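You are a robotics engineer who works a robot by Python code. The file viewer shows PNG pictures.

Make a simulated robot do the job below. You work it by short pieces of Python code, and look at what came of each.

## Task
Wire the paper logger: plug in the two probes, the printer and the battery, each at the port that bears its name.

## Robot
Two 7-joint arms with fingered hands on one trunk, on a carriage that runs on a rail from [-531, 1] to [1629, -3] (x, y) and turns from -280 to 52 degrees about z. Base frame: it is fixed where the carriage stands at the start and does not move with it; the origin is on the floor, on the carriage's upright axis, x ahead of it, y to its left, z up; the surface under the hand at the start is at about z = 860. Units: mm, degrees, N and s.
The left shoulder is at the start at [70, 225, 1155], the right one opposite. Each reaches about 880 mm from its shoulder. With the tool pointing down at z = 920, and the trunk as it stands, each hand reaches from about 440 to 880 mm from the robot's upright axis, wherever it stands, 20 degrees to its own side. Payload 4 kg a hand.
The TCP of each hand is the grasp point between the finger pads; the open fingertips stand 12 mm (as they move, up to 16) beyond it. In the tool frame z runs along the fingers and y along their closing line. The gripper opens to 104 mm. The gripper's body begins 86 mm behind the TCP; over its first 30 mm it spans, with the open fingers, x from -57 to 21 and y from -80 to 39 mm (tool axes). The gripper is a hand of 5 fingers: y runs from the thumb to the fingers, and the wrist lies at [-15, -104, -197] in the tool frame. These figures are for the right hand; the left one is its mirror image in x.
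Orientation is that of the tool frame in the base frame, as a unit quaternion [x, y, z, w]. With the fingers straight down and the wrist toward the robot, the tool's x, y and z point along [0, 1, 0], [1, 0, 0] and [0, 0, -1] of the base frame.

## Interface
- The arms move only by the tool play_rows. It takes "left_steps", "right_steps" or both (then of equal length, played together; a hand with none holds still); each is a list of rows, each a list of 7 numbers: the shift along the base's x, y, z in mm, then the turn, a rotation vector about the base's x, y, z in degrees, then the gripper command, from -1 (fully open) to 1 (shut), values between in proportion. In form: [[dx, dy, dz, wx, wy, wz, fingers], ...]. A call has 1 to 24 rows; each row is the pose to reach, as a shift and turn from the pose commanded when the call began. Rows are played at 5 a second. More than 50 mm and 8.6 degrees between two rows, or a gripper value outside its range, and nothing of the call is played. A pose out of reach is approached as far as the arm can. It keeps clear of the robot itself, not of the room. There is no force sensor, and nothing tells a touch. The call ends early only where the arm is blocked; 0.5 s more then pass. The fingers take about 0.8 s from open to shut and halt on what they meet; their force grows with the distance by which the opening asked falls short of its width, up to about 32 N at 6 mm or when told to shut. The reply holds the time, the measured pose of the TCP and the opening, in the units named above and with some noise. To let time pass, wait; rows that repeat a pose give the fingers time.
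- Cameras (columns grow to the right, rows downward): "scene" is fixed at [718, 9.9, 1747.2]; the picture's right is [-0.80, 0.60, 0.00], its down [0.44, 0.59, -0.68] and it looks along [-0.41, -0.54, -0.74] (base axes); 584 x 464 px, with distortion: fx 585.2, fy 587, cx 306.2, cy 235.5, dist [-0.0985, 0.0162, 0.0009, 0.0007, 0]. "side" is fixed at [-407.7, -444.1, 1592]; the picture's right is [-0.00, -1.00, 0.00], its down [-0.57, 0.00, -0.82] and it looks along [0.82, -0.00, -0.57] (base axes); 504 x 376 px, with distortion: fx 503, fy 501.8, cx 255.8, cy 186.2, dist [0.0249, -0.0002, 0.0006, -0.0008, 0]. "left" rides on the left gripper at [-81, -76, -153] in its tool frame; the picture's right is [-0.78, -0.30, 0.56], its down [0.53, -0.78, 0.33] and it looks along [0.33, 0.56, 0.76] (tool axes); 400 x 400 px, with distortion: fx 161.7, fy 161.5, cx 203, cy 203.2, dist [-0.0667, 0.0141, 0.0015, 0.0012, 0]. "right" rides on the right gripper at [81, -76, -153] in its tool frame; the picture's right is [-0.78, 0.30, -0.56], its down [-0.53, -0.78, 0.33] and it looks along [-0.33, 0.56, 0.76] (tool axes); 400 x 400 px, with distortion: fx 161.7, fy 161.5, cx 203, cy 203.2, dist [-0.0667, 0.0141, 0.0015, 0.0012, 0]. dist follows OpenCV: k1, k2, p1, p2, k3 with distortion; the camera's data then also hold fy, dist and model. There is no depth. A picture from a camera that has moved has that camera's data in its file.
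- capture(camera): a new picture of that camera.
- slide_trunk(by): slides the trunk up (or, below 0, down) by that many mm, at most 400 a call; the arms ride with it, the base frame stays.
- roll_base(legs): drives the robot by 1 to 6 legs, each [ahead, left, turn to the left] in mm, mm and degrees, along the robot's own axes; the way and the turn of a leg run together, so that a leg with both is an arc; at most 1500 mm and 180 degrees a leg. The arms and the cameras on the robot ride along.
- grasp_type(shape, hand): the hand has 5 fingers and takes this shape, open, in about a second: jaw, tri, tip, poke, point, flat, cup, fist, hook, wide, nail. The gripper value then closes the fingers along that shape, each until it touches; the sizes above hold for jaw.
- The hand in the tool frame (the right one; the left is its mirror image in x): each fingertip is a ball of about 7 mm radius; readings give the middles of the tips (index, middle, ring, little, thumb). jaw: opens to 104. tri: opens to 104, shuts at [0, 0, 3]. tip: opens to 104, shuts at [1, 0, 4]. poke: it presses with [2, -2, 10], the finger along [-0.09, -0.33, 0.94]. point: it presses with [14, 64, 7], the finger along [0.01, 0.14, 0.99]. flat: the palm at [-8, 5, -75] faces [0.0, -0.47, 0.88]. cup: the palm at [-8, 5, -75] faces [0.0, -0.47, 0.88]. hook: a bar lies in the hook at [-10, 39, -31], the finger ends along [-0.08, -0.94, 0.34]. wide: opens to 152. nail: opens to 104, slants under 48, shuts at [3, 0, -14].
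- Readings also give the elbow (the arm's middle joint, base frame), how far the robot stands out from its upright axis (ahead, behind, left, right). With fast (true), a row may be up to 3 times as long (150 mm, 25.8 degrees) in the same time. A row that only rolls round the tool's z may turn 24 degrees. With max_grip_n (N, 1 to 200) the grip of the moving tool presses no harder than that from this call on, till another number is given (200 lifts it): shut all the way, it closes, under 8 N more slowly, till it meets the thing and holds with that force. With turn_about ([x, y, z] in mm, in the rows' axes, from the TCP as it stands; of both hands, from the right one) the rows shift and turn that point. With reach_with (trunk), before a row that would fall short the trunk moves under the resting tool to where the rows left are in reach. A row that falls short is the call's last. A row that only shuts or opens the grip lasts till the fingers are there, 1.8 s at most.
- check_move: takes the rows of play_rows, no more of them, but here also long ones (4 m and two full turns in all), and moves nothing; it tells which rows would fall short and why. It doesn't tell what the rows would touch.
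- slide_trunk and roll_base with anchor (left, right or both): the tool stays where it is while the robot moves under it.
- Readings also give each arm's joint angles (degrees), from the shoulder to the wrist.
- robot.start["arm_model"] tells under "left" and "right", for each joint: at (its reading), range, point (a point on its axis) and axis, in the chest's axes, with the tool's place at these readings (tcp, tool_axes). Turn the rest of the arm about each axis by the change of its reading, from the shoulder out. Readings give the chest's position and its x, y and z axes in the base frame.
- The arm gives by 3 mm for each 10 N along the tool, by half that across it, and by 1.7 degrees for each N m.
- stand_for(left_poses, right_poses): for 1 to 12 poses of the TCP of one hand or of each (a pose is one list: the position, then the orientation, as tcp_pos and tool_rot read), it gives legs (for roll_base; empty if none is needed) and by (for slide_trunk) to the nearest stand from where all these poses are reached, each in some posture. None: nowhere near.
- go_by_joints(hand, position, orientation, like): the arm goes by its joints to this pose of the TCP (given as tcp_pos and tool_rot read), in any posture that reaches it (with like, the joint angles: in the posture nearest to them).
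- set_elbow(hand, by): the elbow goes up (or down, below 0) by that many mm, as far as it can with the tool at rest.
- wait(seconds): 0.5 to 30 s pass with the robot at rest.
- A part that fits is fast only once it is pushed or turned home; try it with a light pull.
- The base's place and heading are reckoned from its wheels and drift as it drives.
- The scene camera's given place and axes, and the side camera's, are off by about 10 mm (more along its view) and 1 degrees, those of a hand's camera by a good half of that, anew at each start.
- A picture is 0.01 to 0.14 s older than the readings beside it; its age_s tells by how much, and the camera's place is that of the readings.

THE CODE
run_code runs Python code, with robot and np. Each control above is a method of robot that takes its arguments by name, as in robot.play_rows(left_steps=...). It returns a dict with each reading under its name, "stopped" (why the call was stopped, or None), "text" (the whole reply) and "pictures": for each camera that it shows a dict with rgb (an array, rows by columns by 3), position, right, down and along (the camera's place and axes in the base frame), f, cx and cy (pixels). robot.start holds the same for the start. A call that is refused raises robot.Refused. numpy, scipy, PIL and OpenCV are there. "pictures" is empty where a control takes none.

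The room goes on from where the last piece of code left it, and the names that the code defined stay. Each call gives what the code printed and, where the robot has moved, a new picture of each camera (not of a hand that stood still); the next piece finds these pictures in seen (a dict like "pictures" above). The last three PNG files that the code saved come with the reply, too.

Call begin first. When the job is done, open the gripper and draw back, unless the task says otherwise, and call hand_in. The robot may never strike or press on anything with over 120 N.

Request:
begin()

```text
The code runs in /workdir/runs/start0.
time_s: 0.0
left_tcp_pos: [608.5, -103.0, 1230.2]
left_tool_rot: [0.707, 0.707, 0.0, 0.0]
left_opening: 103.6
left_shape: jaw
left_fingertips: [[-6.2, 58.3, 2.8], [11.2, 58.5, 4.1], [28.1, 59.7, 0.7], [42.6, 57.1, -18.9], [-0.4, -58.7, 2.3]]
left_joint angles: [100.7, -12.9, -46.8, 56.1, 38.3, -109.2, 49.1]
left_elbow: [390.7, 135.5, 1227.7]
right_tcp_pos: [367.4, -524.4, 1191.7]
right_tool_rot: [0.708, 0.707, 0.0, 0.001]
right_opening: 103.7
right_shape: jaw
right_fingertips: [[5.5, 57.9, 3.3], [-11.2, 58.8, 4.3], [-28.6, 59.2, -0.1], [-43.4, 57.3, -18.1], [-0.2, -57.9, 1.7]]
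right_joint angles: [25.6, 146.7, -35.1, 104.5, -25.8, 48.5, 154.1]
right_elbow: [-34.3, -420.8, 1411.0]
trunk travel left (down, up): [-650.0, 290.0]
robot x, y, heading: [-1.5, -0.1, 0.0]
stands out: [1849.0, 751.0, 291.0, 590.0]
chest position: [-0.4, 0.4, 1155.0]
chest axes: [[1.0, 0.0, 0.0], [0.0, 1.0, 0.0], [0.0, 0.0, 1.0]]
at 0 s; pictures: scene, right, left, side
```

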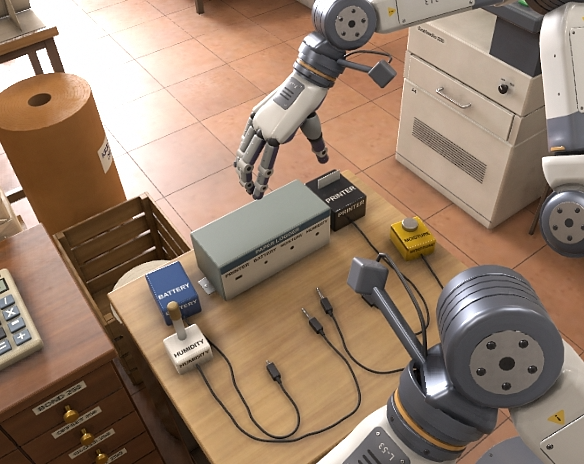

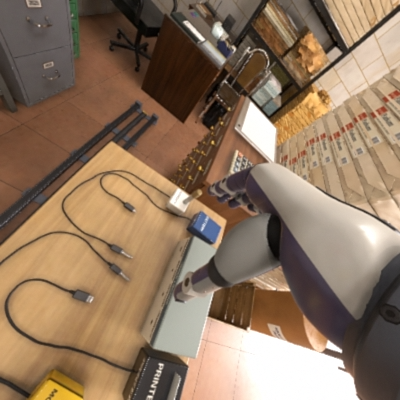

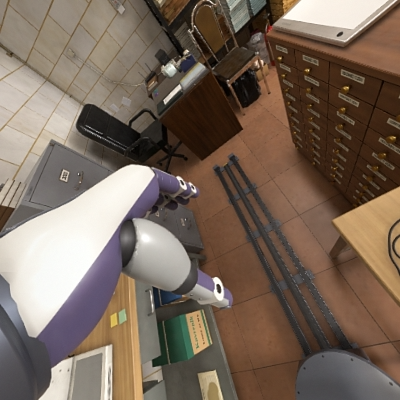

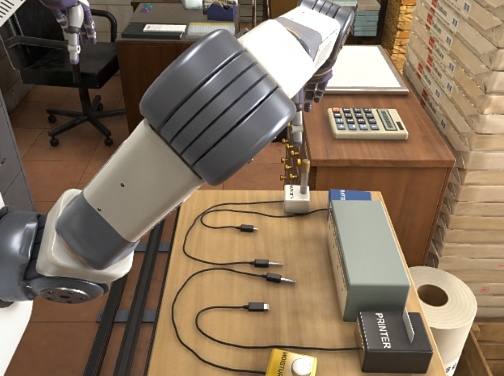

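```python
import numpy as np, cv2, json
from PIL import Image
s=robot.start
for k,v in s.items():
    if k not in('pictures','text'): print(k, v)
for c,p in s['pictures'].items():
    print(c,{k:(v if k!='rgb' else v.shape) for k,v in p.items()})
def save(p,name,box=None,sc=3):
    im=Image.fromarray(p['rgb'] if isinstance(p,dict) else p)
    if box: im=im.crop(box)
    im=im.resize((int(im.width*sc),int(im.height*sc)),Image.LANCZOS); im.save(name)
save(s['pictures']['scene'],'a.png',(120,150,460,464),4)
save(s['pictures']['side'],'b.png',(150,170,450,376),4)
save(s['pictures']['right'],'c.png',(0,130,270,400),4)
```

```text
stopped None
time_s 0.0
left_tcp_pos [608.5, -103.0, 1230.2]
left_tool_rot [0.707, 0.707, 0.0, 0.0]
left_opening 103.6
left_shape jaw
left_fingertips [[-6.2, 58.3, 2.8], [11.2, 58.5, 4.1], [28.1, 59.7, 0.7], [42.6, 57.1, -18.9], [-0.4, -58.7, 2.3]]
left_joint angles [100.7, -12.9, -46.8, 56.1, 38.3, -109.2, 49.1]
left_elbow [390.7, 135.5, 1227.7]
right_tcp_pos [367.4, -524.4, 1191.7]
right_tool_rot [0.708, 0.707, 0.0, 0.001]
right_opening 103.7
right_shape jaw
right_fingertips [[5.5, 57.9, 3.3], [-11.2, 58.8, 4.3], [-28.6, 59.2, -0.1], [-43.4, 57.3, -18.1], [-0.2, -57.9, 1.7]]
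right_joint angles [25.6, 146.7, -35.1, 104.5, -25.8, 48.5, 154.1]
right_elbow [-34.3, -420.8, 1411.0]
trunk travel left (down, up) [-650.0, 290.0]
robot x, y, heading [-1.5, -0.1, 0.0]
stands out [1849.0, 751.0, 291.0, 590.0]
chest position [-0.4, 0.4, 1155.0]
chest axes [[1.0, 0.0, 0.0], [0.0, 1.0, 0.0], [0.0, 0.0, 1.0]]
arm_model {'left': {'at': [100.69, -12.86, -46.76, 56.12, 38.31, -109.18, 49.09], 'range': [[-66.0, 170.0], [-23.0, 147.0], [-147.0, 147.0], [2.0, 144.0], [-164.0, 164.0], [-115.0, 115.0], [-172.0, 172.0]], 'point': [[70.0, 155.0, 0.0], [70.0, 225.0, 0.0], [167.7, 202.3, 18.4], [390.0, 135.1, 74.3], [439.4, 66.2, 135.2], [503.9, -89.1, 273.3], [537.0, -89.1, 229.3]], 'axis': [[0.0, -1.0, 0.0], [-0.1854, 0.0, 0.9827], [-0.958, 0.2226, -0.1808], [-0.0147, -0.6678, -0.7442], [-0.2963, 0.7138, -0.6346], [-0.6035, -0.6549, -0.4548], [-0.6018, 0.0, 0.7986]], 'slides': [False, False, False, False, False, False, False], 'tcp': [608.3, -104.1, 76.0], 'tool_axes': [[-0.0001, 1.0, -0.0001], [1.0, 0.0001, 0.0], [0.0, -0.0001, -1.0]]}, 'right': {'at': [25.56, 146.67, -35.09, 104.53, -25.85, 48.54, 154.11], 'range': [[-66.0, 170.0], [-23.0, 147.0], [-147.0, 147.0], [2.0, 144.0], [-164.0, 164.0], [-115.0, 115.0], [-172.0, 172.0]], 'point': [[70.0, -155.0, 0.0], [70.0, -225.0, 0.0], [33.2, -281.1, 76.9], [-35.1, -421.4, 257.6], [58.2, -468.0, 260.0], [262.1, -539.1, 233.1], [295.2, -539.1, 189.2]], 'axis': [[0.0, -1.0, 0.0], [-0.9021, 0.0, -0.4314], [-0.3605, -0.5494, 0.7538], [0.3247, 0.6836, 0.6536], [0.9369, -0.3271, -0.1233], [0.3487, 0.8997, 0.2627], [0.6016, 0.0001, -0.7988]], 'slides': [False, False, False, False, False, False, False], 'tcp': [366.5, -524.1, 35.8], 'tool_axes': [[-0.0001, 1.0, 0.0], [1.0, 0.0001, -0.0003], [-0.0003, 0.0, -1.0]]}}
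scene {'position': array([ 718. ,    9.9, 1747.2]), 'right': array([-0.799 ,  0.6014,  0.    ]), 'down': array([ 0.4434,  0.5891, -0.6756]), 'along': array([-0.4063, -0.5398, -0.7373]), 'f': 585.2, 'cx': 306.2, 'cy': 235.5, 'fy': 587.0, 'dist': array([-0.0985,  0.0162,  0.0009,  0.0007,  0.    ]), 'model': 'radial', 'age_s': 0.041, 'rgb': (464, 584, 3)}
right {'position': array([ 291.6, -442.4, 1344.8]), 'right': array([ 0.2956, -0.7759,  0.5573]), 'down': array([-0.7772, -0.5346, -0.332 ]), 'along': array([ 0.5555, -0.335 , -0.761 ]), 'f': 161.7, 'cx': 203.0, 'cy': 203.2, 'fy': 161.5, 'dist': array([-0.0667,  0.0141,  0.0015,  0.0012,  0.    ]), 'model': 'radial', 'age_s': 0.032, 'rgb': (400, 400, 3)}
left {'position': array([ 530.5, -186.5, 1382. ]), 'right': array([-0.2958, -0.7756, -0.5576]), 'down': array([-0.7773,  0.5347, -0.3314]), 'along': array([ 0.5552,  0.3354, -0.7611]), 'f': 161.7, 'cx': 203.0, 'cy': 203.2, 'fy': 161.5, 'dist': array([-0.0667,  0.0141,  0.0015,  0.0012,  0.    ]), 'model': 'radial', 'age_s': 0.027, 'rgb': (400, 400, 3)}
side {'position': array([-407.7, -444.1, 1592. ]), 'right': array([-0.0017, -1.    ,  0.    ]), 'down': array([-0.5714,  0.001 , -0.8207]), 'along': array([ 0.8207, -0.0014, -0.5714]), 'f': 503.0, 'cx': 255.8, 'cy': 186.2, 'fy': 501.8, 'dist': array([ 0.0249, -0.0002,  0.0006, -0.0008,  0.    ]), 'model': 'radial', 'age_s': 0.054, 'rgb': (376, 504, 3)}
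at 0 s; pictures: a.png, b.png, c.png
```

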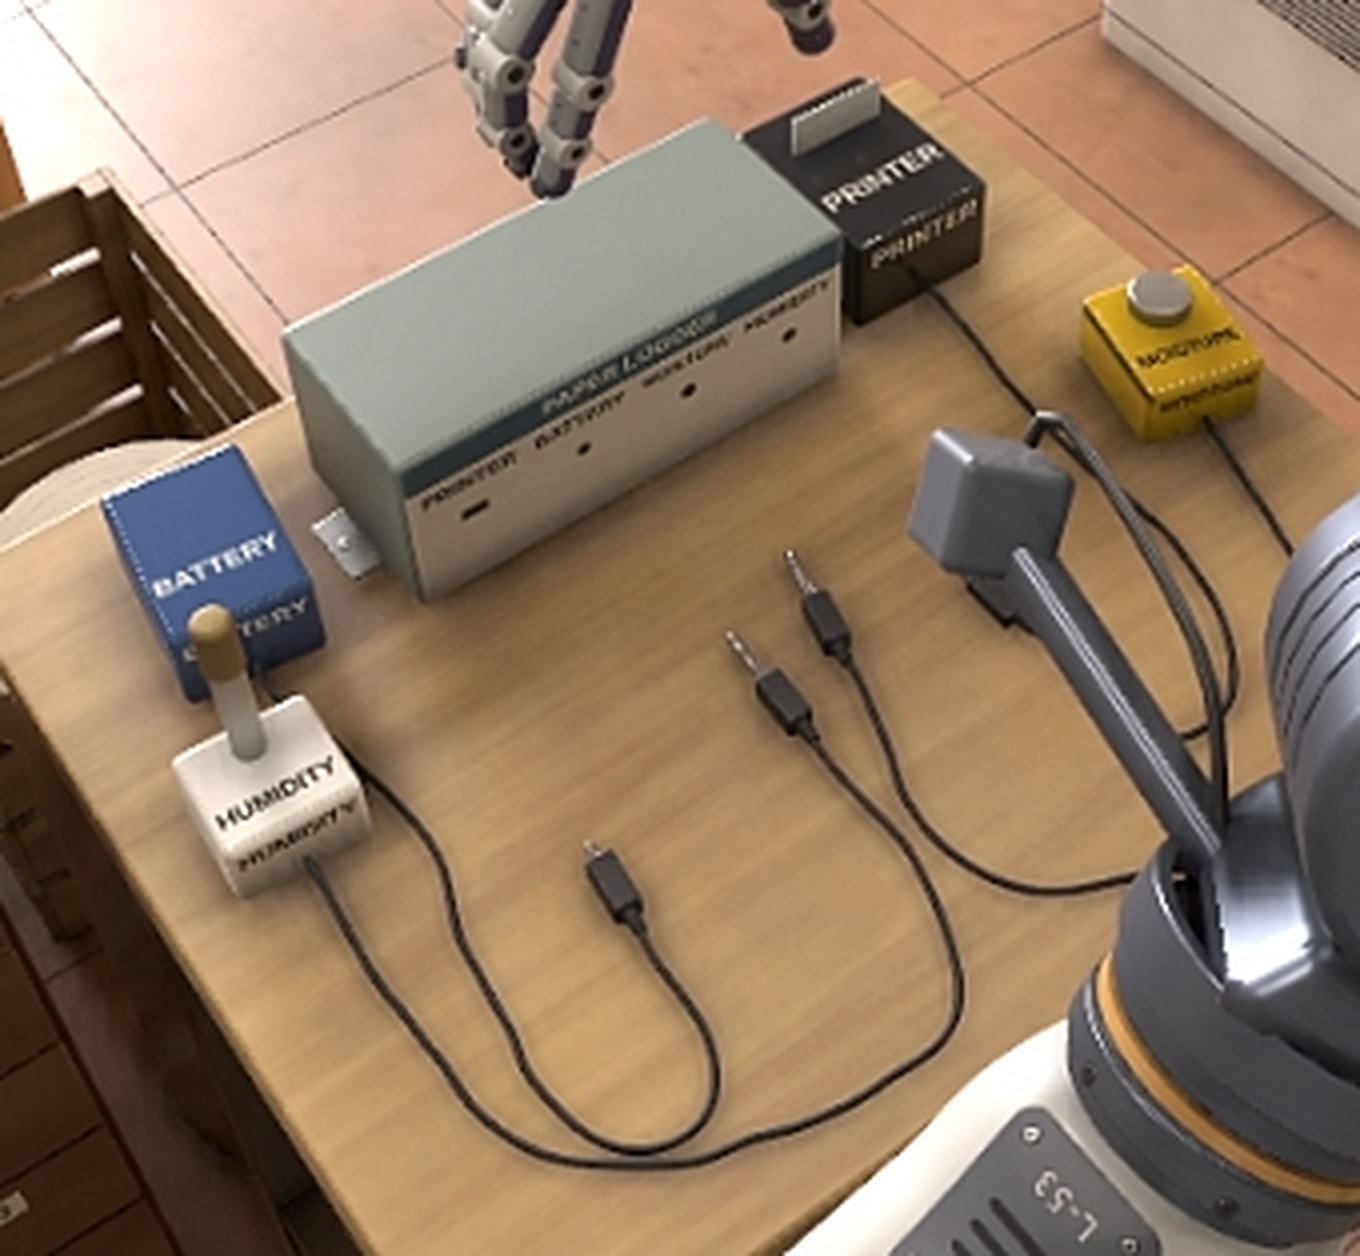

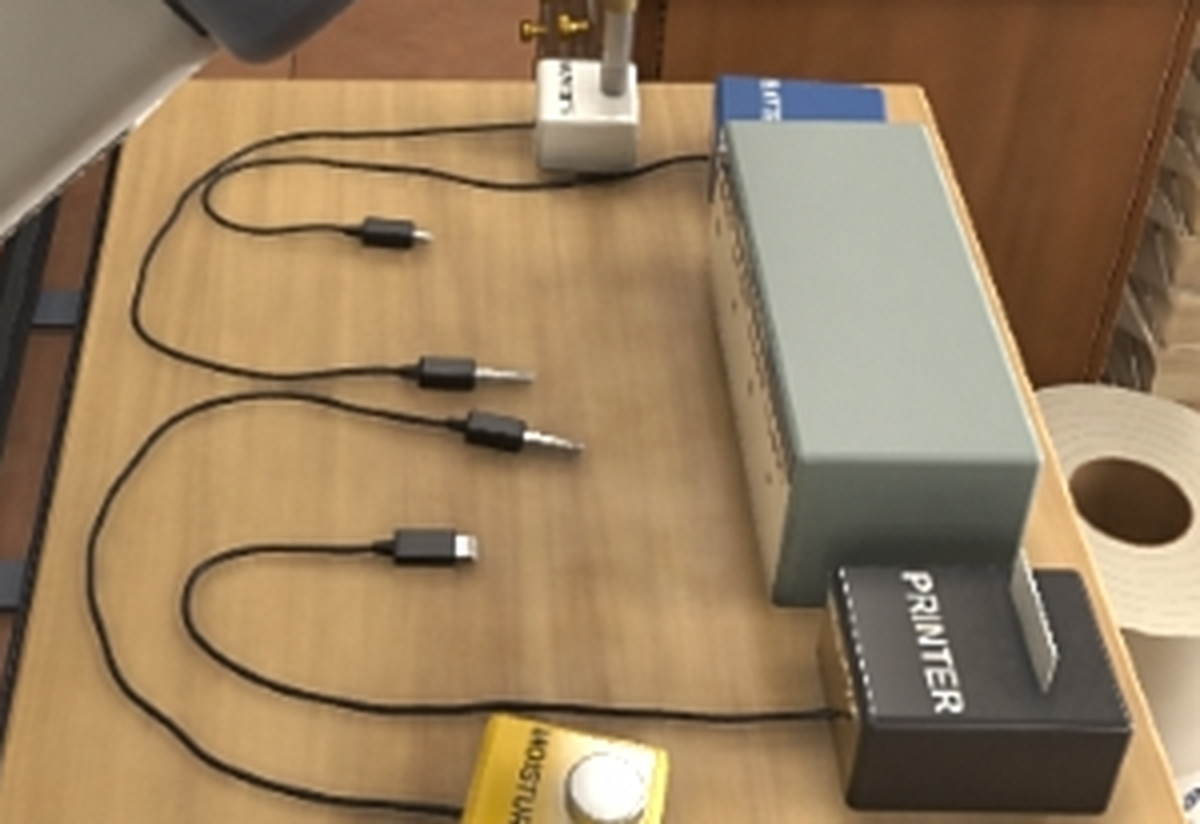

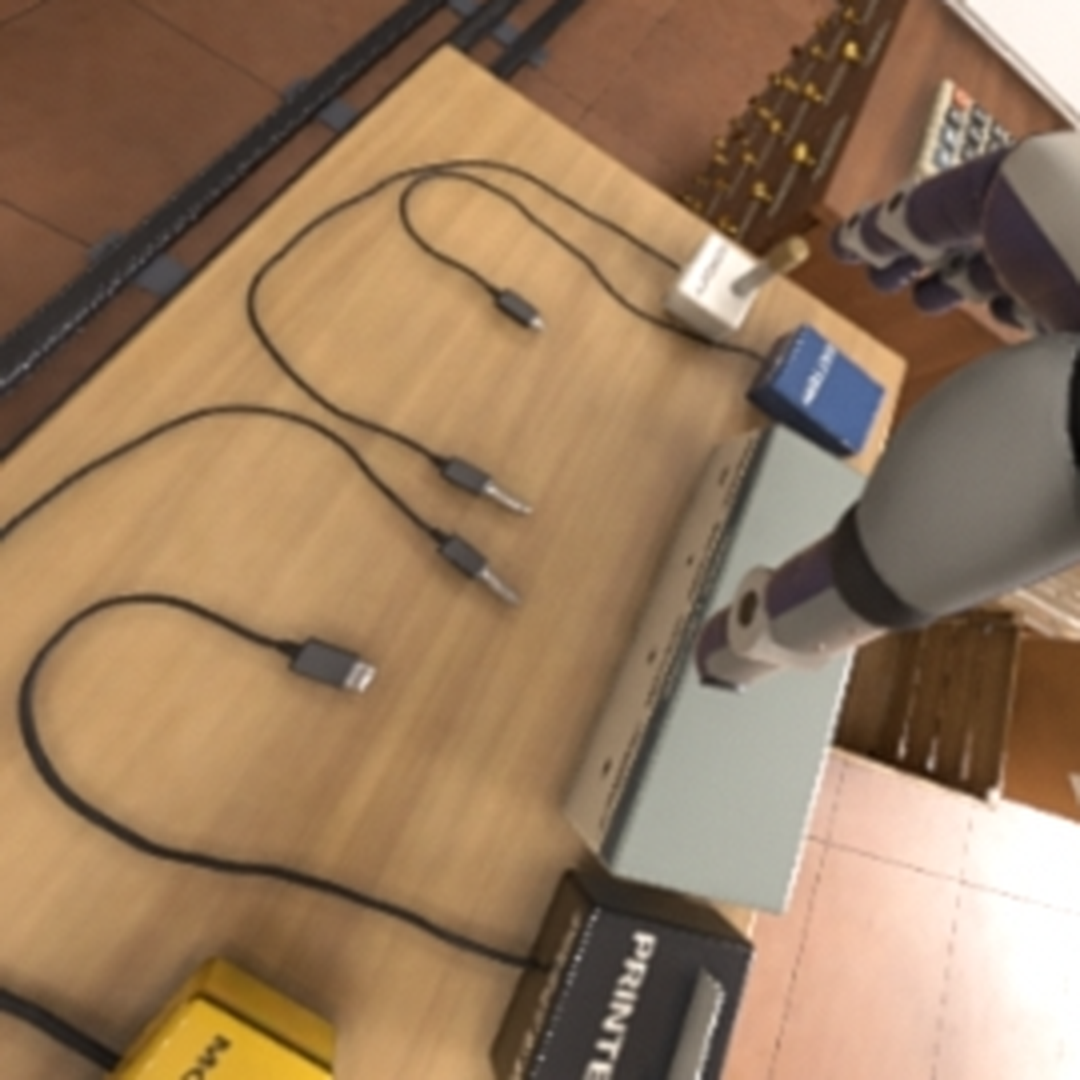

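```python
from scipy.spatial.transform import Rotation as Rot
from scipy.optimize import least_squares
np.set_printoptions(precision=1,suppress=True,linewidth=160)
def K(p): return np.array([[p['f'],0,p['cx']],[0,p['fy'],p['cy']],[0,0,1.]])
def Rc(p):
    M=np.array([p['right'],p['down'],p['along']],float); u,_,v=np.linalg.svd(M); return u@v
def ray(p,uv):
    n=cv2.undistortPointsIter(np.array([[uv]],float),K(p),np.array(p['dist'],float),None,None,(3,50,1e-9))[0,0]
    d=Rc(p).T@np.array([n[0],n[1],1]); return np.array(p['position'],float),d/np.linalg.norm(d)
def proj(p,X):
    X=np.atleast_2d(np.array(X,float)); c=(X-p['position'])@Rc(p).T
    return cv2.projectPoints(c,np.zeros(3),np.zeros(3),K(p),np.array(p['dist'],float))[0][:,0]
def onz(p,uv,z):
    o,d=ray(p,uv); return o+d*(z-o[2])/d[2]
def tri(obs):
    A=np.zeros((3,3));b=np.zeros(3)
    for p,uv in obs:
        o,d=ray(p,uv);M=np.eye(3)-np.outer(d,d);A+=M;b+=M@o
    X=np.linalg.solve(A,b)
    return X,[np.round(proj(p,X)[0]-uv,1).tolist() for p,uv in obs]
P=s['pictures']
A=lambda u,v:(P['scene'],(120+u/4-.5,150+v/4-.5))
B=lambda u,v:(P['side'],(150+u/4-.5,170+v/4-.5))
C=lambda u,v:(P['right'],(u/4-.5,130+v/4-.5))
pts={'bat_tip':[A(590,845),B(432,236),C(541,325)],'bat_back':[A(630,912),B(362,232),C(500,294)],
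'hum_tip':[A(730,634),B(535,377),C(531,511)],'hum_back':[A(800,722),B(418,372),C(445,465)],
'moi_tip':[A(789,552),B(583,448),C(520,602)],'moi_back':[A(836,645),B(466,427),C(445,542)],
'usb_tip':[B(477,547),C(370,681)],'usb_back':[B(395,547),C(297,654)],
'top_f_lo':[A(840,226),B(795,460),C(612,862)],'top_f_hi':[A(398,472),B(727,124),C(778,424)],
'top_b_lo':[A(708,119),B(1040,462),C(783,911)],'top_b_hi':[A(284,330),B(924,124)],
'bot_f_lo':[A(840,372),B(773,603),C(566,815)],
'pP':[A(475,511),C(724,476)],'pB':[A(584,449),C(690,561)],'pM':[A(688,390),C(652,657)],'pH':[A(789,334),C(606,767)]}
for k,v in pts.items(): print(k,*tri(v))
for nm,o in [('tbl corner',C(447,45)),('tbl corner2',C(905,360)),('tbl3',A(915,80)),('tblB',B(920,86))]: print(nm,onz(*o,860))
```

```text
bat_tip [ 467.2 -449.3  869. ] [[-5.1, -1.2], [-0.1, -0.8], [-3.5, 1.2]]
bat_back [ 472.  -412.1  868.4] [[-4.9, -0.8], [1.0, -1.0], [-4.1, 0.9]]
hum_tip [ 352.6 -504.3  867.7] [[-5.2, -1.9], [1.1, -0.1], [-4.9, 0.5]]
hum_back [ 356.1 -444.1  867.9] [[-4.2, -1.0], [1.2, -0.1], [-4.3, 0.5]]
moi_tip [ 301.6 -525.6  867.6] [[-4.9, -2.1], [1.1, 0.1], [-5.0, 0.5]]
moi_back [ 316.5 -468.3  867. ] [[-4.2, -1.3], [1.2, 0.2], [-4.4, 0.3]]
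usb_tip [ 240.5 -475.1  865.7] [[2.9, -0.3], [-2.4, -0.8]]
usb_back [ 240.8 -435.2  864.8] [[2.2, -0.0], [-1.9, -0.7]]
top_f_lo [ 206.9 -607.5  960. ] [[-4.0, -1.1], [2.0, -1.1], [-6.1, 1.9]]
top_f_hi [ 453.8 -608.3  959.6] [[-4.6, -2.9], [1.2, -1.8], [-5.0, 0.9]]
top_b_lo [ 207.2 -712.5  958.9] [[-3.3, -3.2], [1.8, -1.2], [-5.9, -0.1]]
top_b_hi [ 448.3 -707.5  957. ] [[-0.9, -1.0], [-0.9, 0.7]]
bot_f_lo [ 206.5 -606.9  864.1] [[-4.7, -3.8], [1.6, 0.6], [-6.1, -0.6]]
pP [ 421.7 -605.1  914.3] [[-5.0, -3.8], [-4.1, 0.2]]
pB [ 360.8 -606.5  912. ] [[-4.9, -3.3], [-4.2, 0.4]]
pM [ 299.8 -608.2  909.1] [[-4.9, -2.8], [-4.4, 0.8]]
pH [ 237.5 -609.5  905. ] [[-4.7, -2.1], [-4.5, 1.4]]
tbl corner [ 643.4 -272.5  860. ]
tbl corner2 [ 642.7 -779.7  860. ]
tbl3 [  28.6 -745.4  860. ]
tblB [ 622.1 -756.4  860. ]
at 0 s; pictures: none, as the robot has not moved
```

```python
import time,inspect
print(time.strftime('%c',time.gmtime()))
print([m for m in dir(robot) if not m.startswith('_')])
caps=[]
for sh in ['tri','tip','nail']:
    r=robot.grasp_type(shape=sh,hand='right')
    print(sh,r['right_opening'],r['right_fingertips'])
    r=robot.play_rows(right_steps=[[0,0,0,0,0,0,0.7]]*5)
    print('  0.7',r['right_opening'],r['right_fingertips'],list(r['pictures']))
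    caps.append((r['pictures']['scene']['rgb'],r['pictures']['right']['rgb']))
print(r['text'])
save(np.hstack([c[0][40:230,200:370] for c in caps]),'a.png',sc=3)
save(np.hstack([c[1][100:330,150:400] for c in caps]),'b.png',sc=2)
```

```text
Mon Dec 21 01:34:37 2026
['Refused', 'start']
tri 102.2 [[9.1, 58.5, 2.9], [-9.0, 58.8, 4.4], [-25.1, -7.5, -49.7], [-37.6, -9.4, -55.8], [-0.2, -57.9, 1.7]]
  0.7 16.1 [[7.7, 14.3, 4.1], [-8.8, 14.9, 4.3], [-24.8, -6.4, -55.5], [-37.5, -8.0, -61.9], [-0.2, -15.9, 3.1]] []
Traceback (most recent call last):
  File "code3", line 11, in <module>
    caps.append((r['pictures']['scene']['rgb'],r['pictures']['right']['rgb']))
                 ~~~~~~~~~~~~~^^^^^^^^^
KeyError: 'scene'
at 3 s; pictures: scene, right, side
```

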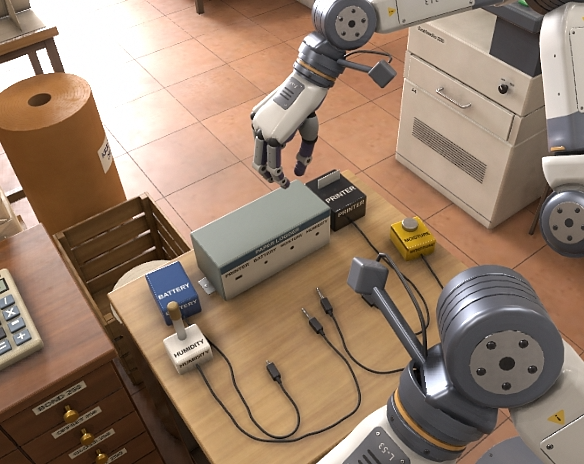

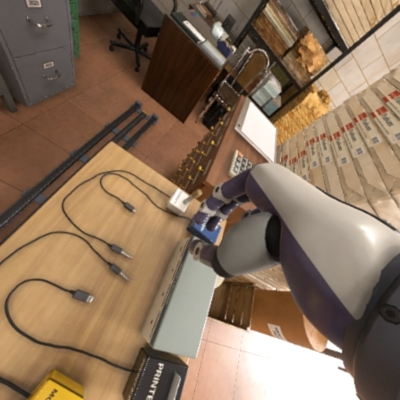

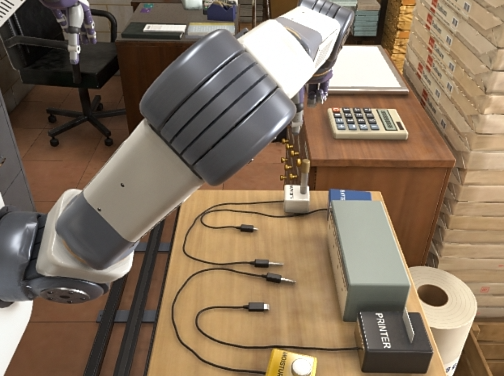

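```python
def cap(c):
    r=robot.capture(camera=c); p=r['pictures'][c]; p['r']={k:v for k,v in r.items() if k not in('pictures','text')}; return p
caps=[(cap('scene')['rgb'],cap('right')['rgb'])]
for sh in ['tip','nail']:
    r=robot.grasp_type(shape=sh,hand='right')
    print(sh,r['right_opening'],r['right_fingertips'])
    r=robot.play_rows(right_steps=[[0,0,0,0,0,0,0.7]]*5)
    print('  0.7',r['right_opening'],r['right_fingertips'],list(r['pictures']))
    caps.append((cap('scene')['rgb'],cap('right')['rgb']))
print(r['text'])
print(robot.capture(camera='right')['text'])
save(np.hstack([c[0][60:200,230:340] for c in caps]),'a.png',sc=4)
save(np.hstack([c[1][140:310,160:330] for c in caps]),'b.png',sc=3)
```

```text
tip 97.6 [[0.9, 58.3, 2.0], [-8.1, -5.3, -43.2], [-24.8, -6.4, -55.5], [-37.5, -8.0, -61.9], [-0.8, -60.0, 2.3]]
  0.7 13.3 [[1.2, 14.6, 4.4], [-9.4, -4.0, -46.9], [-24.8, -6.4, -55.5], [-36.7, -8.1, -62.4], [0.4, -15.9, 3.7]] []
nail 99.5 [[-0.3, 58.2, 1.7], [-9.4, -4.0, -46.9], [-24.8, -6.4, -55.5], [-36.7, -8.1, -62.4], [-0.2, -58.3, 2.1]]
  0.7 16.3 [[3.1, 15.0, -14.3], [-9.4, -4.0, -46.9], [-24.8, -6.4, -55.5], [-37.2, -8.0, -62.1], [3.1, -15.2, -15.5]] []
time_s: 11.1
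left_tcp_pos: [608.5, -103.1, 1230.2]
left_tool_rot: [0.707, 0.707, 0.0, 0.0]
left_opening: 103.6
left_shape: jaw
left_fingertips: [[-6.2, 58.3, 2.8], [11.2, 58.5, 4.1], [28.1, 59.7, 0.7], [42.6, 57.1, -18.9], [-0.4, -58.7, 2.3]]
left_joint angles: [100.7, -12.9, -46.8, 56.1, 38.3, -109.2, 49.1]
left_elbow: [390.7, 135.5, 1227.7]
right_tcp_pos: [367.3, -524.4, 1191.7]
right_tool_rot: [0.708, 0.707, 0.0, 0.001]
right_opening: 16.3
right_shape: nail
right_fingertips: [[3.1, 15.0, -14.3], [-9.4, -4.0, -46.9], [-24.8, -6.4, -55.5], [-37.2, -8.0, -62.1], [3.1, -15.2, -15.5]]
right_joint angles: [25.6, 146.7, -35.1, 104.5, -25.8, 48.5, 154.1]
right_elbow: [-34.3, -420.8, 1411.0]
right joints allow a turn about the tool's z of: [10.0, -110.0]
trunk travel left (down, up): [-650.0, 290.0]
robot x, y, heading: [-1.5, -0.1, 0.0]
stands out: [1849.0, 751.0, 291.0, 590.0]
chest position: [-0.4, 0.4, 1155.0]
chest axes: [[1.0, 0.0, 0.0], [0.0, 1.0, 0.0], [0.0, 0.0, 1.0]]
taken
at 11 s; pictures: scene, side, a.png, b.png
```

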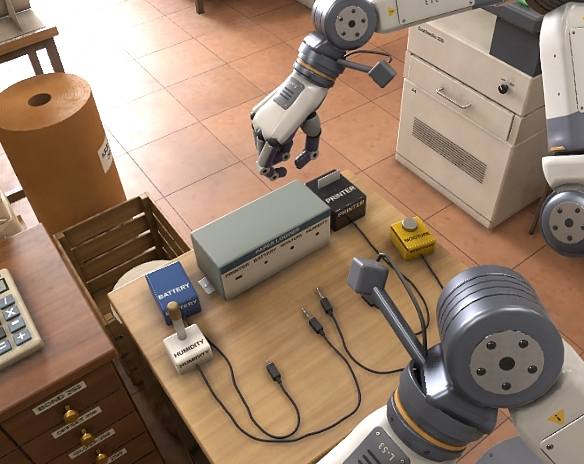

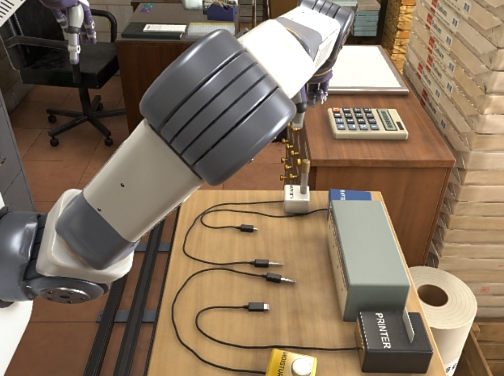

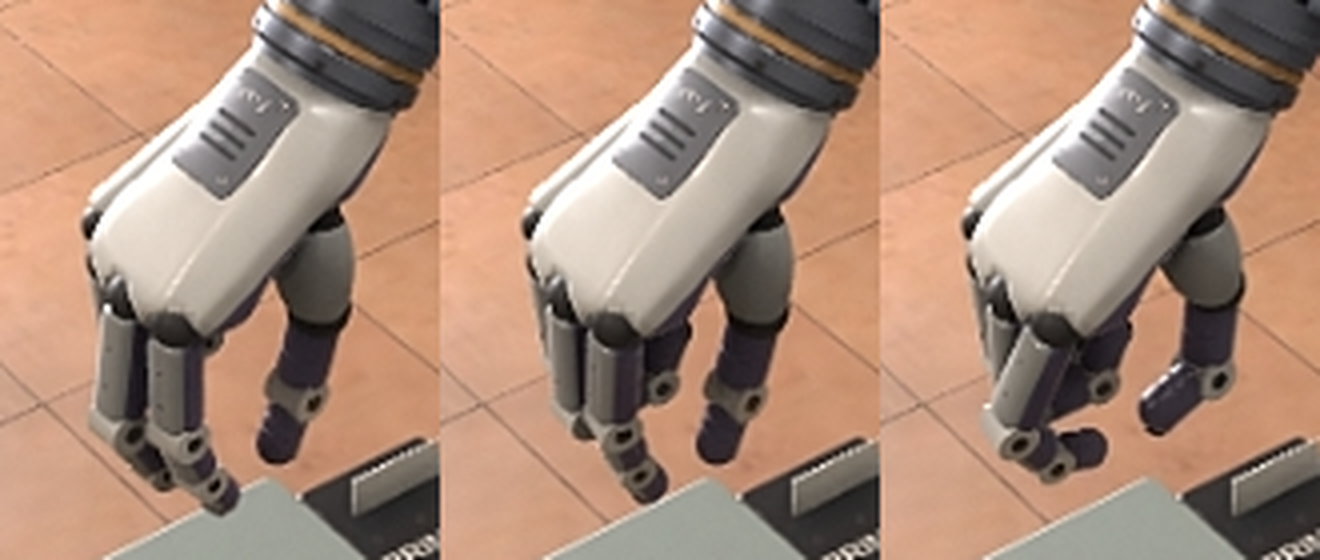

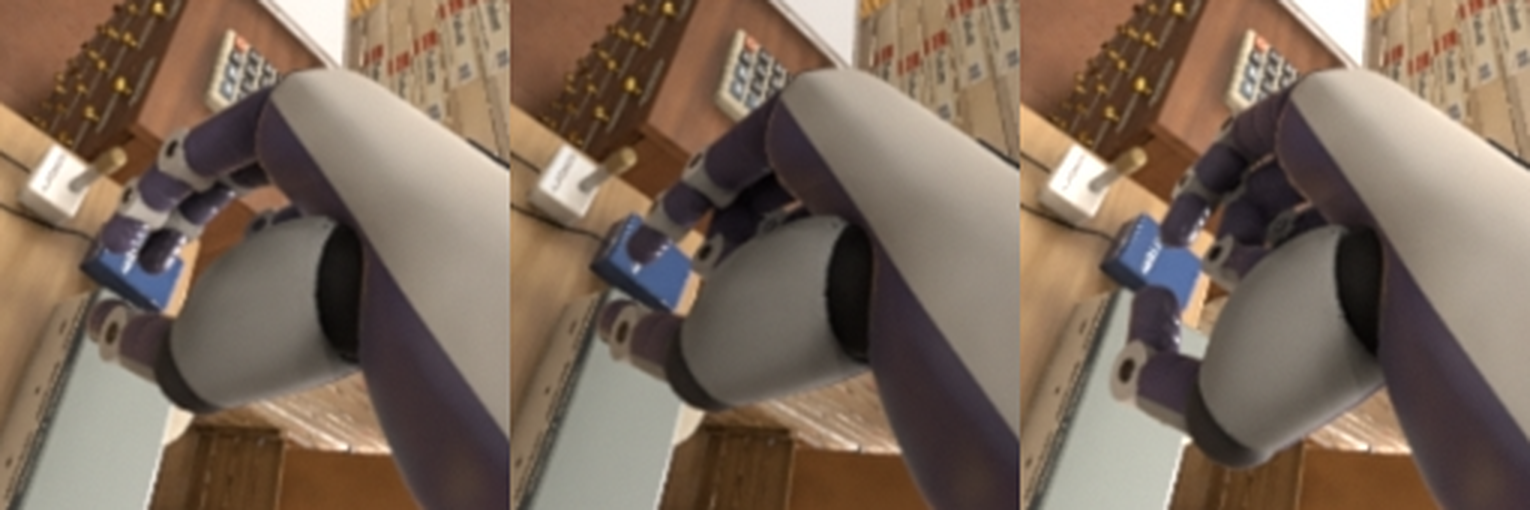

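```python
AM=s['arm_model']
def fk(h,q):
    m=AM[h]; R=np.eye(3); t=np.zeros(3); pts=[]
    for i in range(7):
        p=np.array(m['point'][i]); a=np.array(m['axis'][i]); a=a/np.linalg.norm(a)
        pts.append(R@p+t)
        Ri=Rot.from_rotvec(a*np.radians(q[i]-m['at'][i])).as_matrix()
        t=R@(p-Ri@p)+t; R=R@Ri
    return R@np.array(m['tcp'])+t, R@np.array(m['tool_axes']).T, np.array(pts)
def Rz(a): return Rot.from_euler('z',a,degrees=True).as_matrix()
def Rx(a): return Rot.from_euler('x',a,degrees=True).as_matrix()
def Ry(a): return Rot.from_euler('y',a,degrees=True).as_matrix()
R0=np.array([[0,1,0],[1,0,0],[0,0,-1.]])
def ik(h,X,R,stand,q0=None,n=8,seed=0):
    x,hd,z=stand; Rs=Rz(hd); c=np.array([x,0,z]); Xc=Rs.T@(np.array(X)-c); Rcx=Rs.T@R
    rg=np.array(AM[h]['range']); mid=rg.mean(1); half=(rg[:,1]-rg[:,0])/2
    rs=np.random.RandomState(seed); out=[]
    def f(q):
        p,Rm,_=fk(h,q); return np.r_[p-Xc,300*Rot.from_matrix(Rm@Rcx.T).as_rotvec(),0.6*((q-mid)/half)**3]
    for k in range(n if q0 is None else 1):
        qi=np.clip(q0,rg[:,0]+.1,rg[:,1]-.1) if q0 is not None else mid+half*rs.uniform(-.7,.7,7)
        r=least_squares(f,qi,bounds=(rg[:,0],rg[:,1]),max_nfev=40)
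        if np.linalg.norm(r.fun[:6])<2:
            out.append((np.min(half-abs(r.x-mid)),r.x,Rs@fk(h,r.x)[2][3]+c))
    out.sort(key=lambda o:-o[0]); return out
t0=time.time()
for stand in [(0,-60,1155),(0,-90,1155),(-100,-60,1155),(100,-90,1155),(0,-90,1300),(0,-60,1300),(100,-70,1300)]:
    print(stand)
    q0=np.array([45,30,0,70,0,-60,0.])
    for X in [(470,-430,870),(240,-450,870),(238,-590,910),(422,-590,910)]:
        o=ik('left',X,Rx(-10)@R0,stand,q0=q0)
        print('  ',X,*(o[0] if o else [None]))
print(time.time()-t0)
```

```text
(0, -60, 1155)
   (470, -430, 870) 5.826974081239825 [  32.8    1.8  -18.7   98.1  -23.6 -109.2   68.3] [ 333.5 -119.2  879.3]
   (240, -450, 870) None
   (238, -590, 910) 10.336040166811557 [ 89.  -12.7 -99.6  55.4  60.1 -98.3 131.2] [ 312.3 -278.5 1146.1]
   (422, -590, 910) 16.621952027404888 [ 74.7   3.8 -69.7  56.   28.  -98.4 106.1] [ 398.5 -232.1 1072. ]
(0, -90, 1155)
   (470, -430, 870) 13.931076840100332 [  21.6   -5.9   32.2  122.3  -42.3 -101.1   37.9] [ 200.6 -210.7  845.8]
   (240, -450, 870) 1.4210854715202004e-14 [  13.5  -17.9   -6.4  122.   -62.9 -115.    63.2] [ 118.6 -164.7  845.6]
   (238, -590, 910) 1.2568611723332879 [  37.6  -15.2   -0.3   93.2  -56.6 -113.7   69.8] [ 135.6 -286.   907.3]
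   (422, -590, 910) 15.213311537448803 [ 41.9  -6.   22.3  93.1 -52.2 -99.8  52. ] [ 197.  -309.9  914.9]
(-100, -60, 1155)
   (470, -430, 870) 13.609029426991796 [  38.6   12.1  -15.7   88.3  -12.  -101.4   67.7] [ 298.7 -108.5  906.5]
   (240, -450, 870) 0.9367362960413175 [  28.7  -12.8  -27.3   98.2  -38.1 -114.1   72.7] [ 143.8 -140.8  874.5]
   (238, -590, 910) 13.63665252196941 [  79.5   -1.5  -81.5   58.6   39.2 -101.4  118. ] [ 272.1 -251.9 1095.8]
   (422, -590, 910) 26.68118492941258 [ 76.2   7.9 -66.5  45.5  27.5 -88.3  95.9] [ 320.  -221.  1081.6]
(100, -90, 1155)
   (470, -430, 870) 6.677958673611528 [  15.   -10.9   14.6  127.7  -50.7 -108.3   48.7] [ 265.9 -175.5  836.6]
   (240, -450, 870) None
   (238, -590, 910) None
   (422, -590, 910) 7.165340145610614 [  38.5  -11.1    9.7   95.4  -54.9 -107.8   61.2] [ 262.9 -293.3  905.5]
(0, -90, 1300)
   (470, -430, 870) 25.886633741102088 [  0.8   5.4  20.8 109.  -26.4 -89.1  68.4] [264.2 -93.4 962.5]
   (240, -450, 870) 11.377709593690184 [   1.6   -7.   -10.2  108.7  -46.4 -103.6   89. ] [180.  -98.9 963.6]
   (238, -590, 910) 10.861816101559569 [  26.6   -6.2   -8.3   83.5  -41.4 -104.1   90.6] [ 185.1 -239.  1007. ]
   (422, -590, 910) 23.609037017697844 [ 27.2   3.4  11.9  83.5 -36.4 -91.4  73.5] [ 249.1 -242.3 1007.2]
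(0, -60, 1300)
   (470, -430, 870) 22.881982653524176 [ 25.8   9.4 -29.1  85.4 -16.3 -92.1  86.7] [ 350.9  -65.9 1004.2]
   (240, -450, 870) 8.546682485956964 [  23.1   -8.9  -48.1   83.2  -27.8 -106.5  103. ] [ 243.3 -105.7  998.3]
   (238, -590, 910) 5.800335179348522 [ 64.7 -17.2 -84.8  40.9  28.1 -92.  125.2] [ 270.8 -258.3 1165.3]
   (422, -590, 910) 22.101519897792564 [ 65.4  -0.9 -76.2  41.6  24.7 -81.8 111.2] [ 363.8 -229.6 1162.7]
(100, -70, 1300)
   (470, -430, 870) 16.810882805171985 [ 12.2   1.2 -19.3  98.9 -32.1 -98.2  84.4] [366.6 -73.3 971.5]
   (240, -450, 870) 4.35458220961182 [  15.7  -15.4  -43.9   84.3  -39.8 -110.6  106.2] [ 272.8 -119.7  991.9]
   (238, -590, 910) 8.374980396232331 [  65.4  -14.6  -88.3   47.4   34.3 -100.   137.2] [ 337.3 -301.7 1165.5]
   (422, -590, 910) 15.648098583493336 [ 53.2   5.2 -59.6  61.8   8.3 -99.4 115.1] [ 443.3 -246.  1104.5]
6.305677890777588
at 11 s; pictures: none, as the robot has not moved
```

```python
sc=P['scene']
for uv in [(490,228),(396,157)]: print('floor',onz(sc,uv,0))
b=onz(sc,(490,228),0)
for z in range(400,1300,100): print(z,proj(sc,[b[0],b[1],z]))
print('side cam column',proj(sc,[[-408,-444,z] for z in (0,400,800,1200)]))
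print('paper roll',onz(sc,(40,100),900),onz(sc,(40,100),700))
print('calc',tri([(sc,(20,315)),(P['side'],(360,122))]))
print('filing',onz(P['right'],(28,110),0),onz(P['right'],(72,88),0))
save(P['left'],'a.png',sc=2.5);save(P['scene'],'b.png',(340,0,584,280),sc=3)
```

```text
floor [-877.6 -845.8    0. ]
floor [ -873.5 -1412.2     0. ]
400 [[514.7 152.7]]
500 [[521.9 130.6]]
600 [[529.4 107.1]]
700 [[537.4  81.9]]
800 [[545.9  54.9]]
900 [[554.9  26. ]]
1000 [[564.5  -5. ]]
1100 [[574.7 -38.4]]
1200 [[585.5 -74.2]]
side cam column [[488.1 356. ]
 [519.7 284.6]
 [563.  183.5]
 [624.4  33.7]]
paper roll [  515.5 -1401.4   900. ] [  467.6 -1734.6   700. ]
calc (array([ 773. , -713.7,  968.8]), [[-3.4, -4.1], [-2.6, 2.3]])
filing [1067.1  575.8    0. ] [1504.9  577.2    0. ]
at 11 s; pictures: a.png, b.png
```

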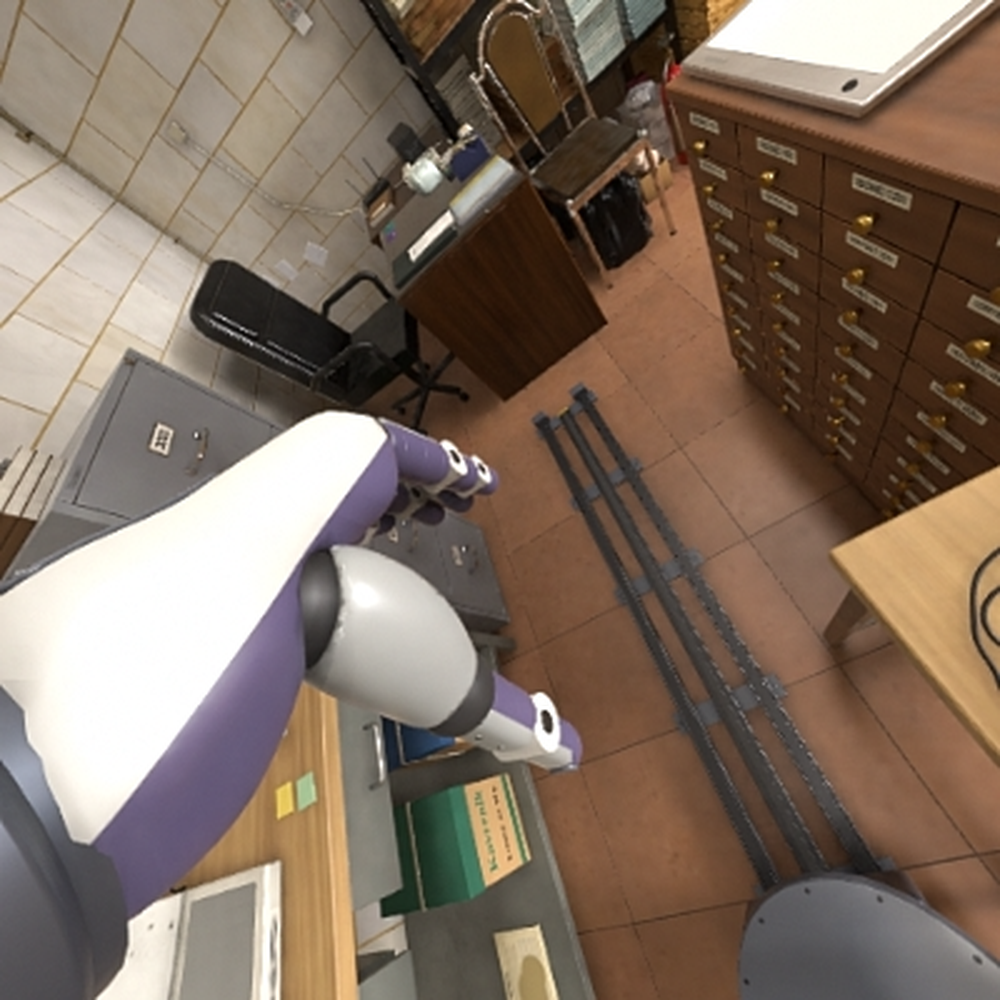

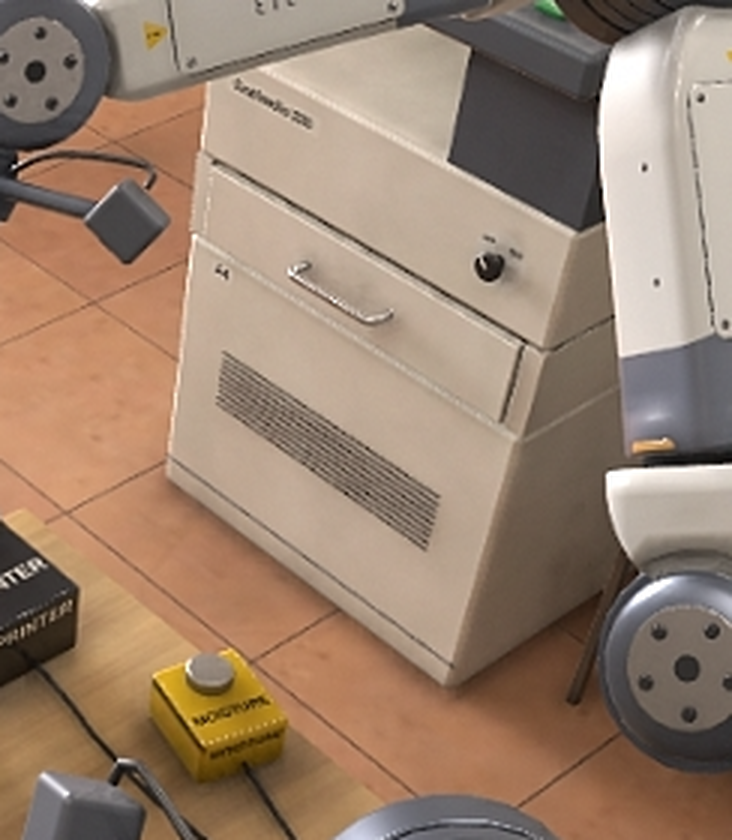

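```python
ST={}
def upd(r):
    ST.update({k:v for k,v in r.items() if k not in('pictures',)}); return r
def pose(h,r=None):
    r=r or ST; return np.array(r[h+'_tcp_pos'],float),Rot.from_quat(r[h+'_tool_rot']).as_matrix()
def quat(R): return Rot.from_matrix(R).as_quat().tolist()
G={'left':-1,'right':0.7}
def stand():
    c=ST['chest position']; return (c[0],ST['robot x, y, heading'][2],c[2])
def show(h):
    X,R=pose(h); print(h,X,'rv',np.degrees(Rot.from_matrix(R@R0.T).as_rotvec()),'open',ST[h+'_opening'],'q',ST[h+'_joint angles'],'elb',ST[h+'_elbow'],'stop',ST.get('stopped'))
def rel(h,d,w=(0,0,0),g=None,step=30,astep=6,hold=0,**kw):
    d=np.array(d,float);w=np.array(w,float)
    if g is not None: G[h]=g
    n=int(max(1,np.ceil(np.linalg.norm(d)/step),np.ceil(np.linalg.norm(w)/astep)))
    k=int(np.ceil((n+hold)/24)); 
    for j in range(k):
        m=int(np.ceil(n/k))
        rows=[[*(d/k*(i+1)/m),*(w/k*(i+1)/m),G[h]] for i in range(m)]
        if j==k-1: rows+=[rows[-1]]*min(hold,24-m)
        r=upd(robot.play_rows(**{h+'_steps':[[float(v) for v in row] for row in rows]},**kw))
        if r['stopped']: print('STOPPED',r['stopped']); break
    return r
def goto(h,X,R=None,**kw):
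    X0,Rn=pose(h); w=np.zeros(3) if R is None else np.degrees(Rot.from_matrix(R@Rn.T).as_rotvec())
    return rel(h,np.array(X)-X0,w,**kw)
upd(robot.slide_trunk(by=150))
upd(robot.grasp_type(shape='tri',hand='right')); upd(robot.grasp_type(shape='tri',hand='left')); G['right']=-1
goto('left',(580,170,1350)); show('left')
o=ik('right',(520,-300,1300),R0,stand(),q0=np.array([45,30,0,70,0,60,0.])); print(o)
o2=ik('right',(520,-300,1300),R0,stand(),n=10)
for x in o2: print(x)
print(ST['text'])
```

```text
left [ 580.5  169.6 1350.5] rv [0. 0. 0.] open 101.8 q [100.6, 37.2, -61.4, 95.3, 69.9, -102.9, 50.6] elb [343.5, 414.5, 1367.7] stop None
[(np.float64(9.230938000435046), array([  79.1,   56.7,  -38.9,  111.5,   69.9, -105.8,   40.6]), array([ 266.4, -502.3, 1284.2]))]
(np.float64(28.18400155078723), array([ 113.1,   66.1,  -82.9,  111.5,  -97.3,   86.8, -134.8]), array([ 212.4, -527.8, 1369.7]))
(np.float64(22.04823821748488), array([ 99.5,  64.5, -66.1, 111.5,  78.8, -93. ,  44.3]), array([ 229.3, -524. , 1341. ]))
(np.float64(19.600233530858375), array([ -16.2,  127.4,   31.1,  111.5,  -77.8,   57.1, -136.1]), array([ 146.3, -488.8, 1507.7]))
(np.float64(15.983617419805057), array([  88.4,   61.5,  -51.9,  111.5, -105.2,   99. , -137.2]), array([ 246.4, -516.2, 1313.6]))
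(np.float64(11.574268608912163), array([  81.9,   58.5,  -43.1,  111.5,   71.7, -103.4,   41.5]), array([ 259.4, -507.7, 1294.2]))
(np.float64(9.997726383603691), array([  80. ,   57.3,  -40.2,  111.5,   70.5, -105. ,   40.9]), array([ 264.1, -504.2, 1287.4]))
(np.float64(0.0), array([159.4, -23. , 142. , 111.5,  69.1,  47.2, 113.8]), array([ 196.7, -103.5, 1598.1]))
time_s: 18.1
left_tcp_pos: [580.5, 169.6, 1350.5]
left_tool_rot: [0.707, 0.707, 0.0, 0.0]
left_opening: 101.8
left_shape: tri
left_fingertips: [[-9.6, 58.9, 3.3], [9.3, 59.2, 3.5], [25.6, -6.7, -55.3], [36.9, -7.7, -62.5], [-0.1, -60.2, 3.0]]
left_joint angles: [100.6, 37.2, -61.4, 95.3, 69.9, -102.9, 50.6]
left_elbow: [343.5, 414.5, 1367.7]
right_tcp_pos: [366.3, -524.0, 1339.9]
right_tool_rot: [0.708, 0.707, 0.0, 0.001]
right_opening: 102.9
right_shape: tri
right_fingertips: [[9.4, 56.9, 2.9], [-9.0, 58.9, 4.2], [-24.8, -6.4, -55.5], [-37.2, -8.0, -62.1], [0.2, -59.0, 1.3]]
right_joint angles: [25.5, 146.7, -35.2, 104.6, -25.8, 48.4, 154.0]
right_elbow: [-33.9, -421.6, 1563.1]
left joints allow a turn about the tool's z of: [120.0, -110.0]
trunk travel left (down, up): [-800.0, 140.0]
robot x, y, heading: [-1.5, -0.1, 0.0]
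stands out: [1849.0, 751.0, 495.0, 591.0]
chest position: [0.0, -0.2, 1306.3]
chest axes: [[1.0, 0.0, 0.0], [0.0, 1.0, 0.0], [0.0, 0.0, 1.0]]
at 18 s; pictures: scene, right, left, side
```

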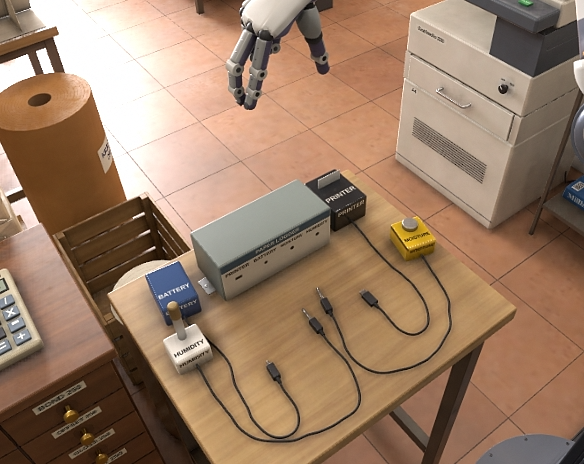

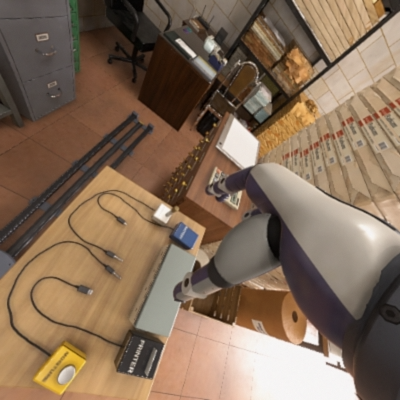

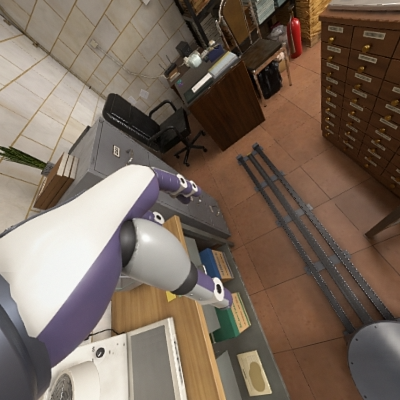

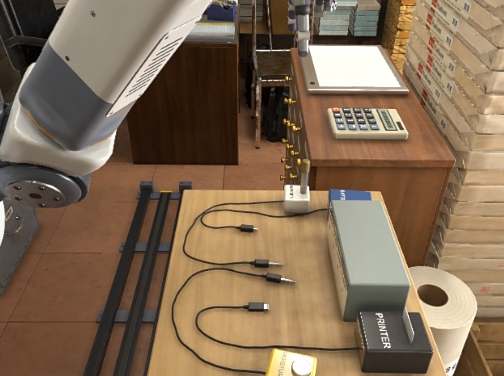

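```python
REF={k:v for k,v in seen.items()}
Xt=(600,-200,1220);Rt=Ry(-20)@R0
o=ik('right',Xt,Rt,stand(),q0=np.array([45,30,-30,90,30,-50,50.])); print(o)
r=upd(robot.go_by_joints(hand='right',position=list(Xt),orientation=quat(Rt),like=o[0][1].tolist())); show('right')
goto('left',(600,200,1220),Ry(-20)@R0); show('left')
r=upd(robot.roll_base(legs=[[0,0,-90]])); print(r['text'])
```

```text
[(np.float64(25.03418207534787), array([ 63.3,  45.1, -44.7, 119. ,  35.3, -88.6,  51. ]), array([ 299.6, -456. , 1206.8]))]
right [ 600.  -199.  1220.3] rv [ -0.1 -19.8  -0.2] open 102.9 q [69.8, 48.8, -53.3, 118.9, 38.4, -85.1, 56.1] elb [296.4, -470.7, 1239.1] stop None
left [ 599.2  199.6 1220.3] rv [ -0.1 -20.    0.2] open 101.8 q [80.6, 53.0, -67.0, 119.1, 41.7, -79.5, 62.7] elb [287.3, 485.1, 1277.7] stop None
time_s: 28.2
left_tcp_pos: [208.8, -596.3, 1219.4]
left_tool_rot: [0.985, 0.009, 0.0, 0.173]
left_opening: 101.8
left_shape: tri
left_fingertips: [[-9.6, 58.9, 3.3], [9.3, 59.2, 3.5], [25.6, -6.7, -55.3], [36.9, -7.7, -62.5], [-0.1, -60.2, 3.0]]
left_joint angles: [80.6, 52.9, -67.0, 119.1, 41.8, -79.5, 62.7]
left_elbow: [492.3, -278.6, 1277.2]
right_tcp_pos: [-189.6, -603.3, 1220.3]
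right_tool_rot: [0.985, 0.008, 0.001, 0.173]
right_opening: 102.9
right_shape: tri
right_fingertips: [[9.4, 56.9, 2.9], [-9.0, 58.9, 4.2], [-24.8, -6.4, -55.5], [-36.2, -7.8, -62.0], [0.2, -59.0, 1.3]]
right_joint angles: [69.7, 49.0, -53.4, 118.9, 38.3, -84.9, 56.1]
right_elbow: [-466.9, -303.2, 1237.5]
trunk travel left (down, up): [-803.0, 137.0]
robot x, y, heading: [0.9, 3.8, -88.8]
stands out: [668.0, 228.0, 1851.0, 753.0]
chest position: [-0.7, 0.7, 1308.4]
chest axes: [[0.0169, -0.9999, 0.0], [0.9999, 0.0169, -0.0003], [0.0003, 0.0, 1.0]]
at 28 s; pictures: scene, right, left, side
```

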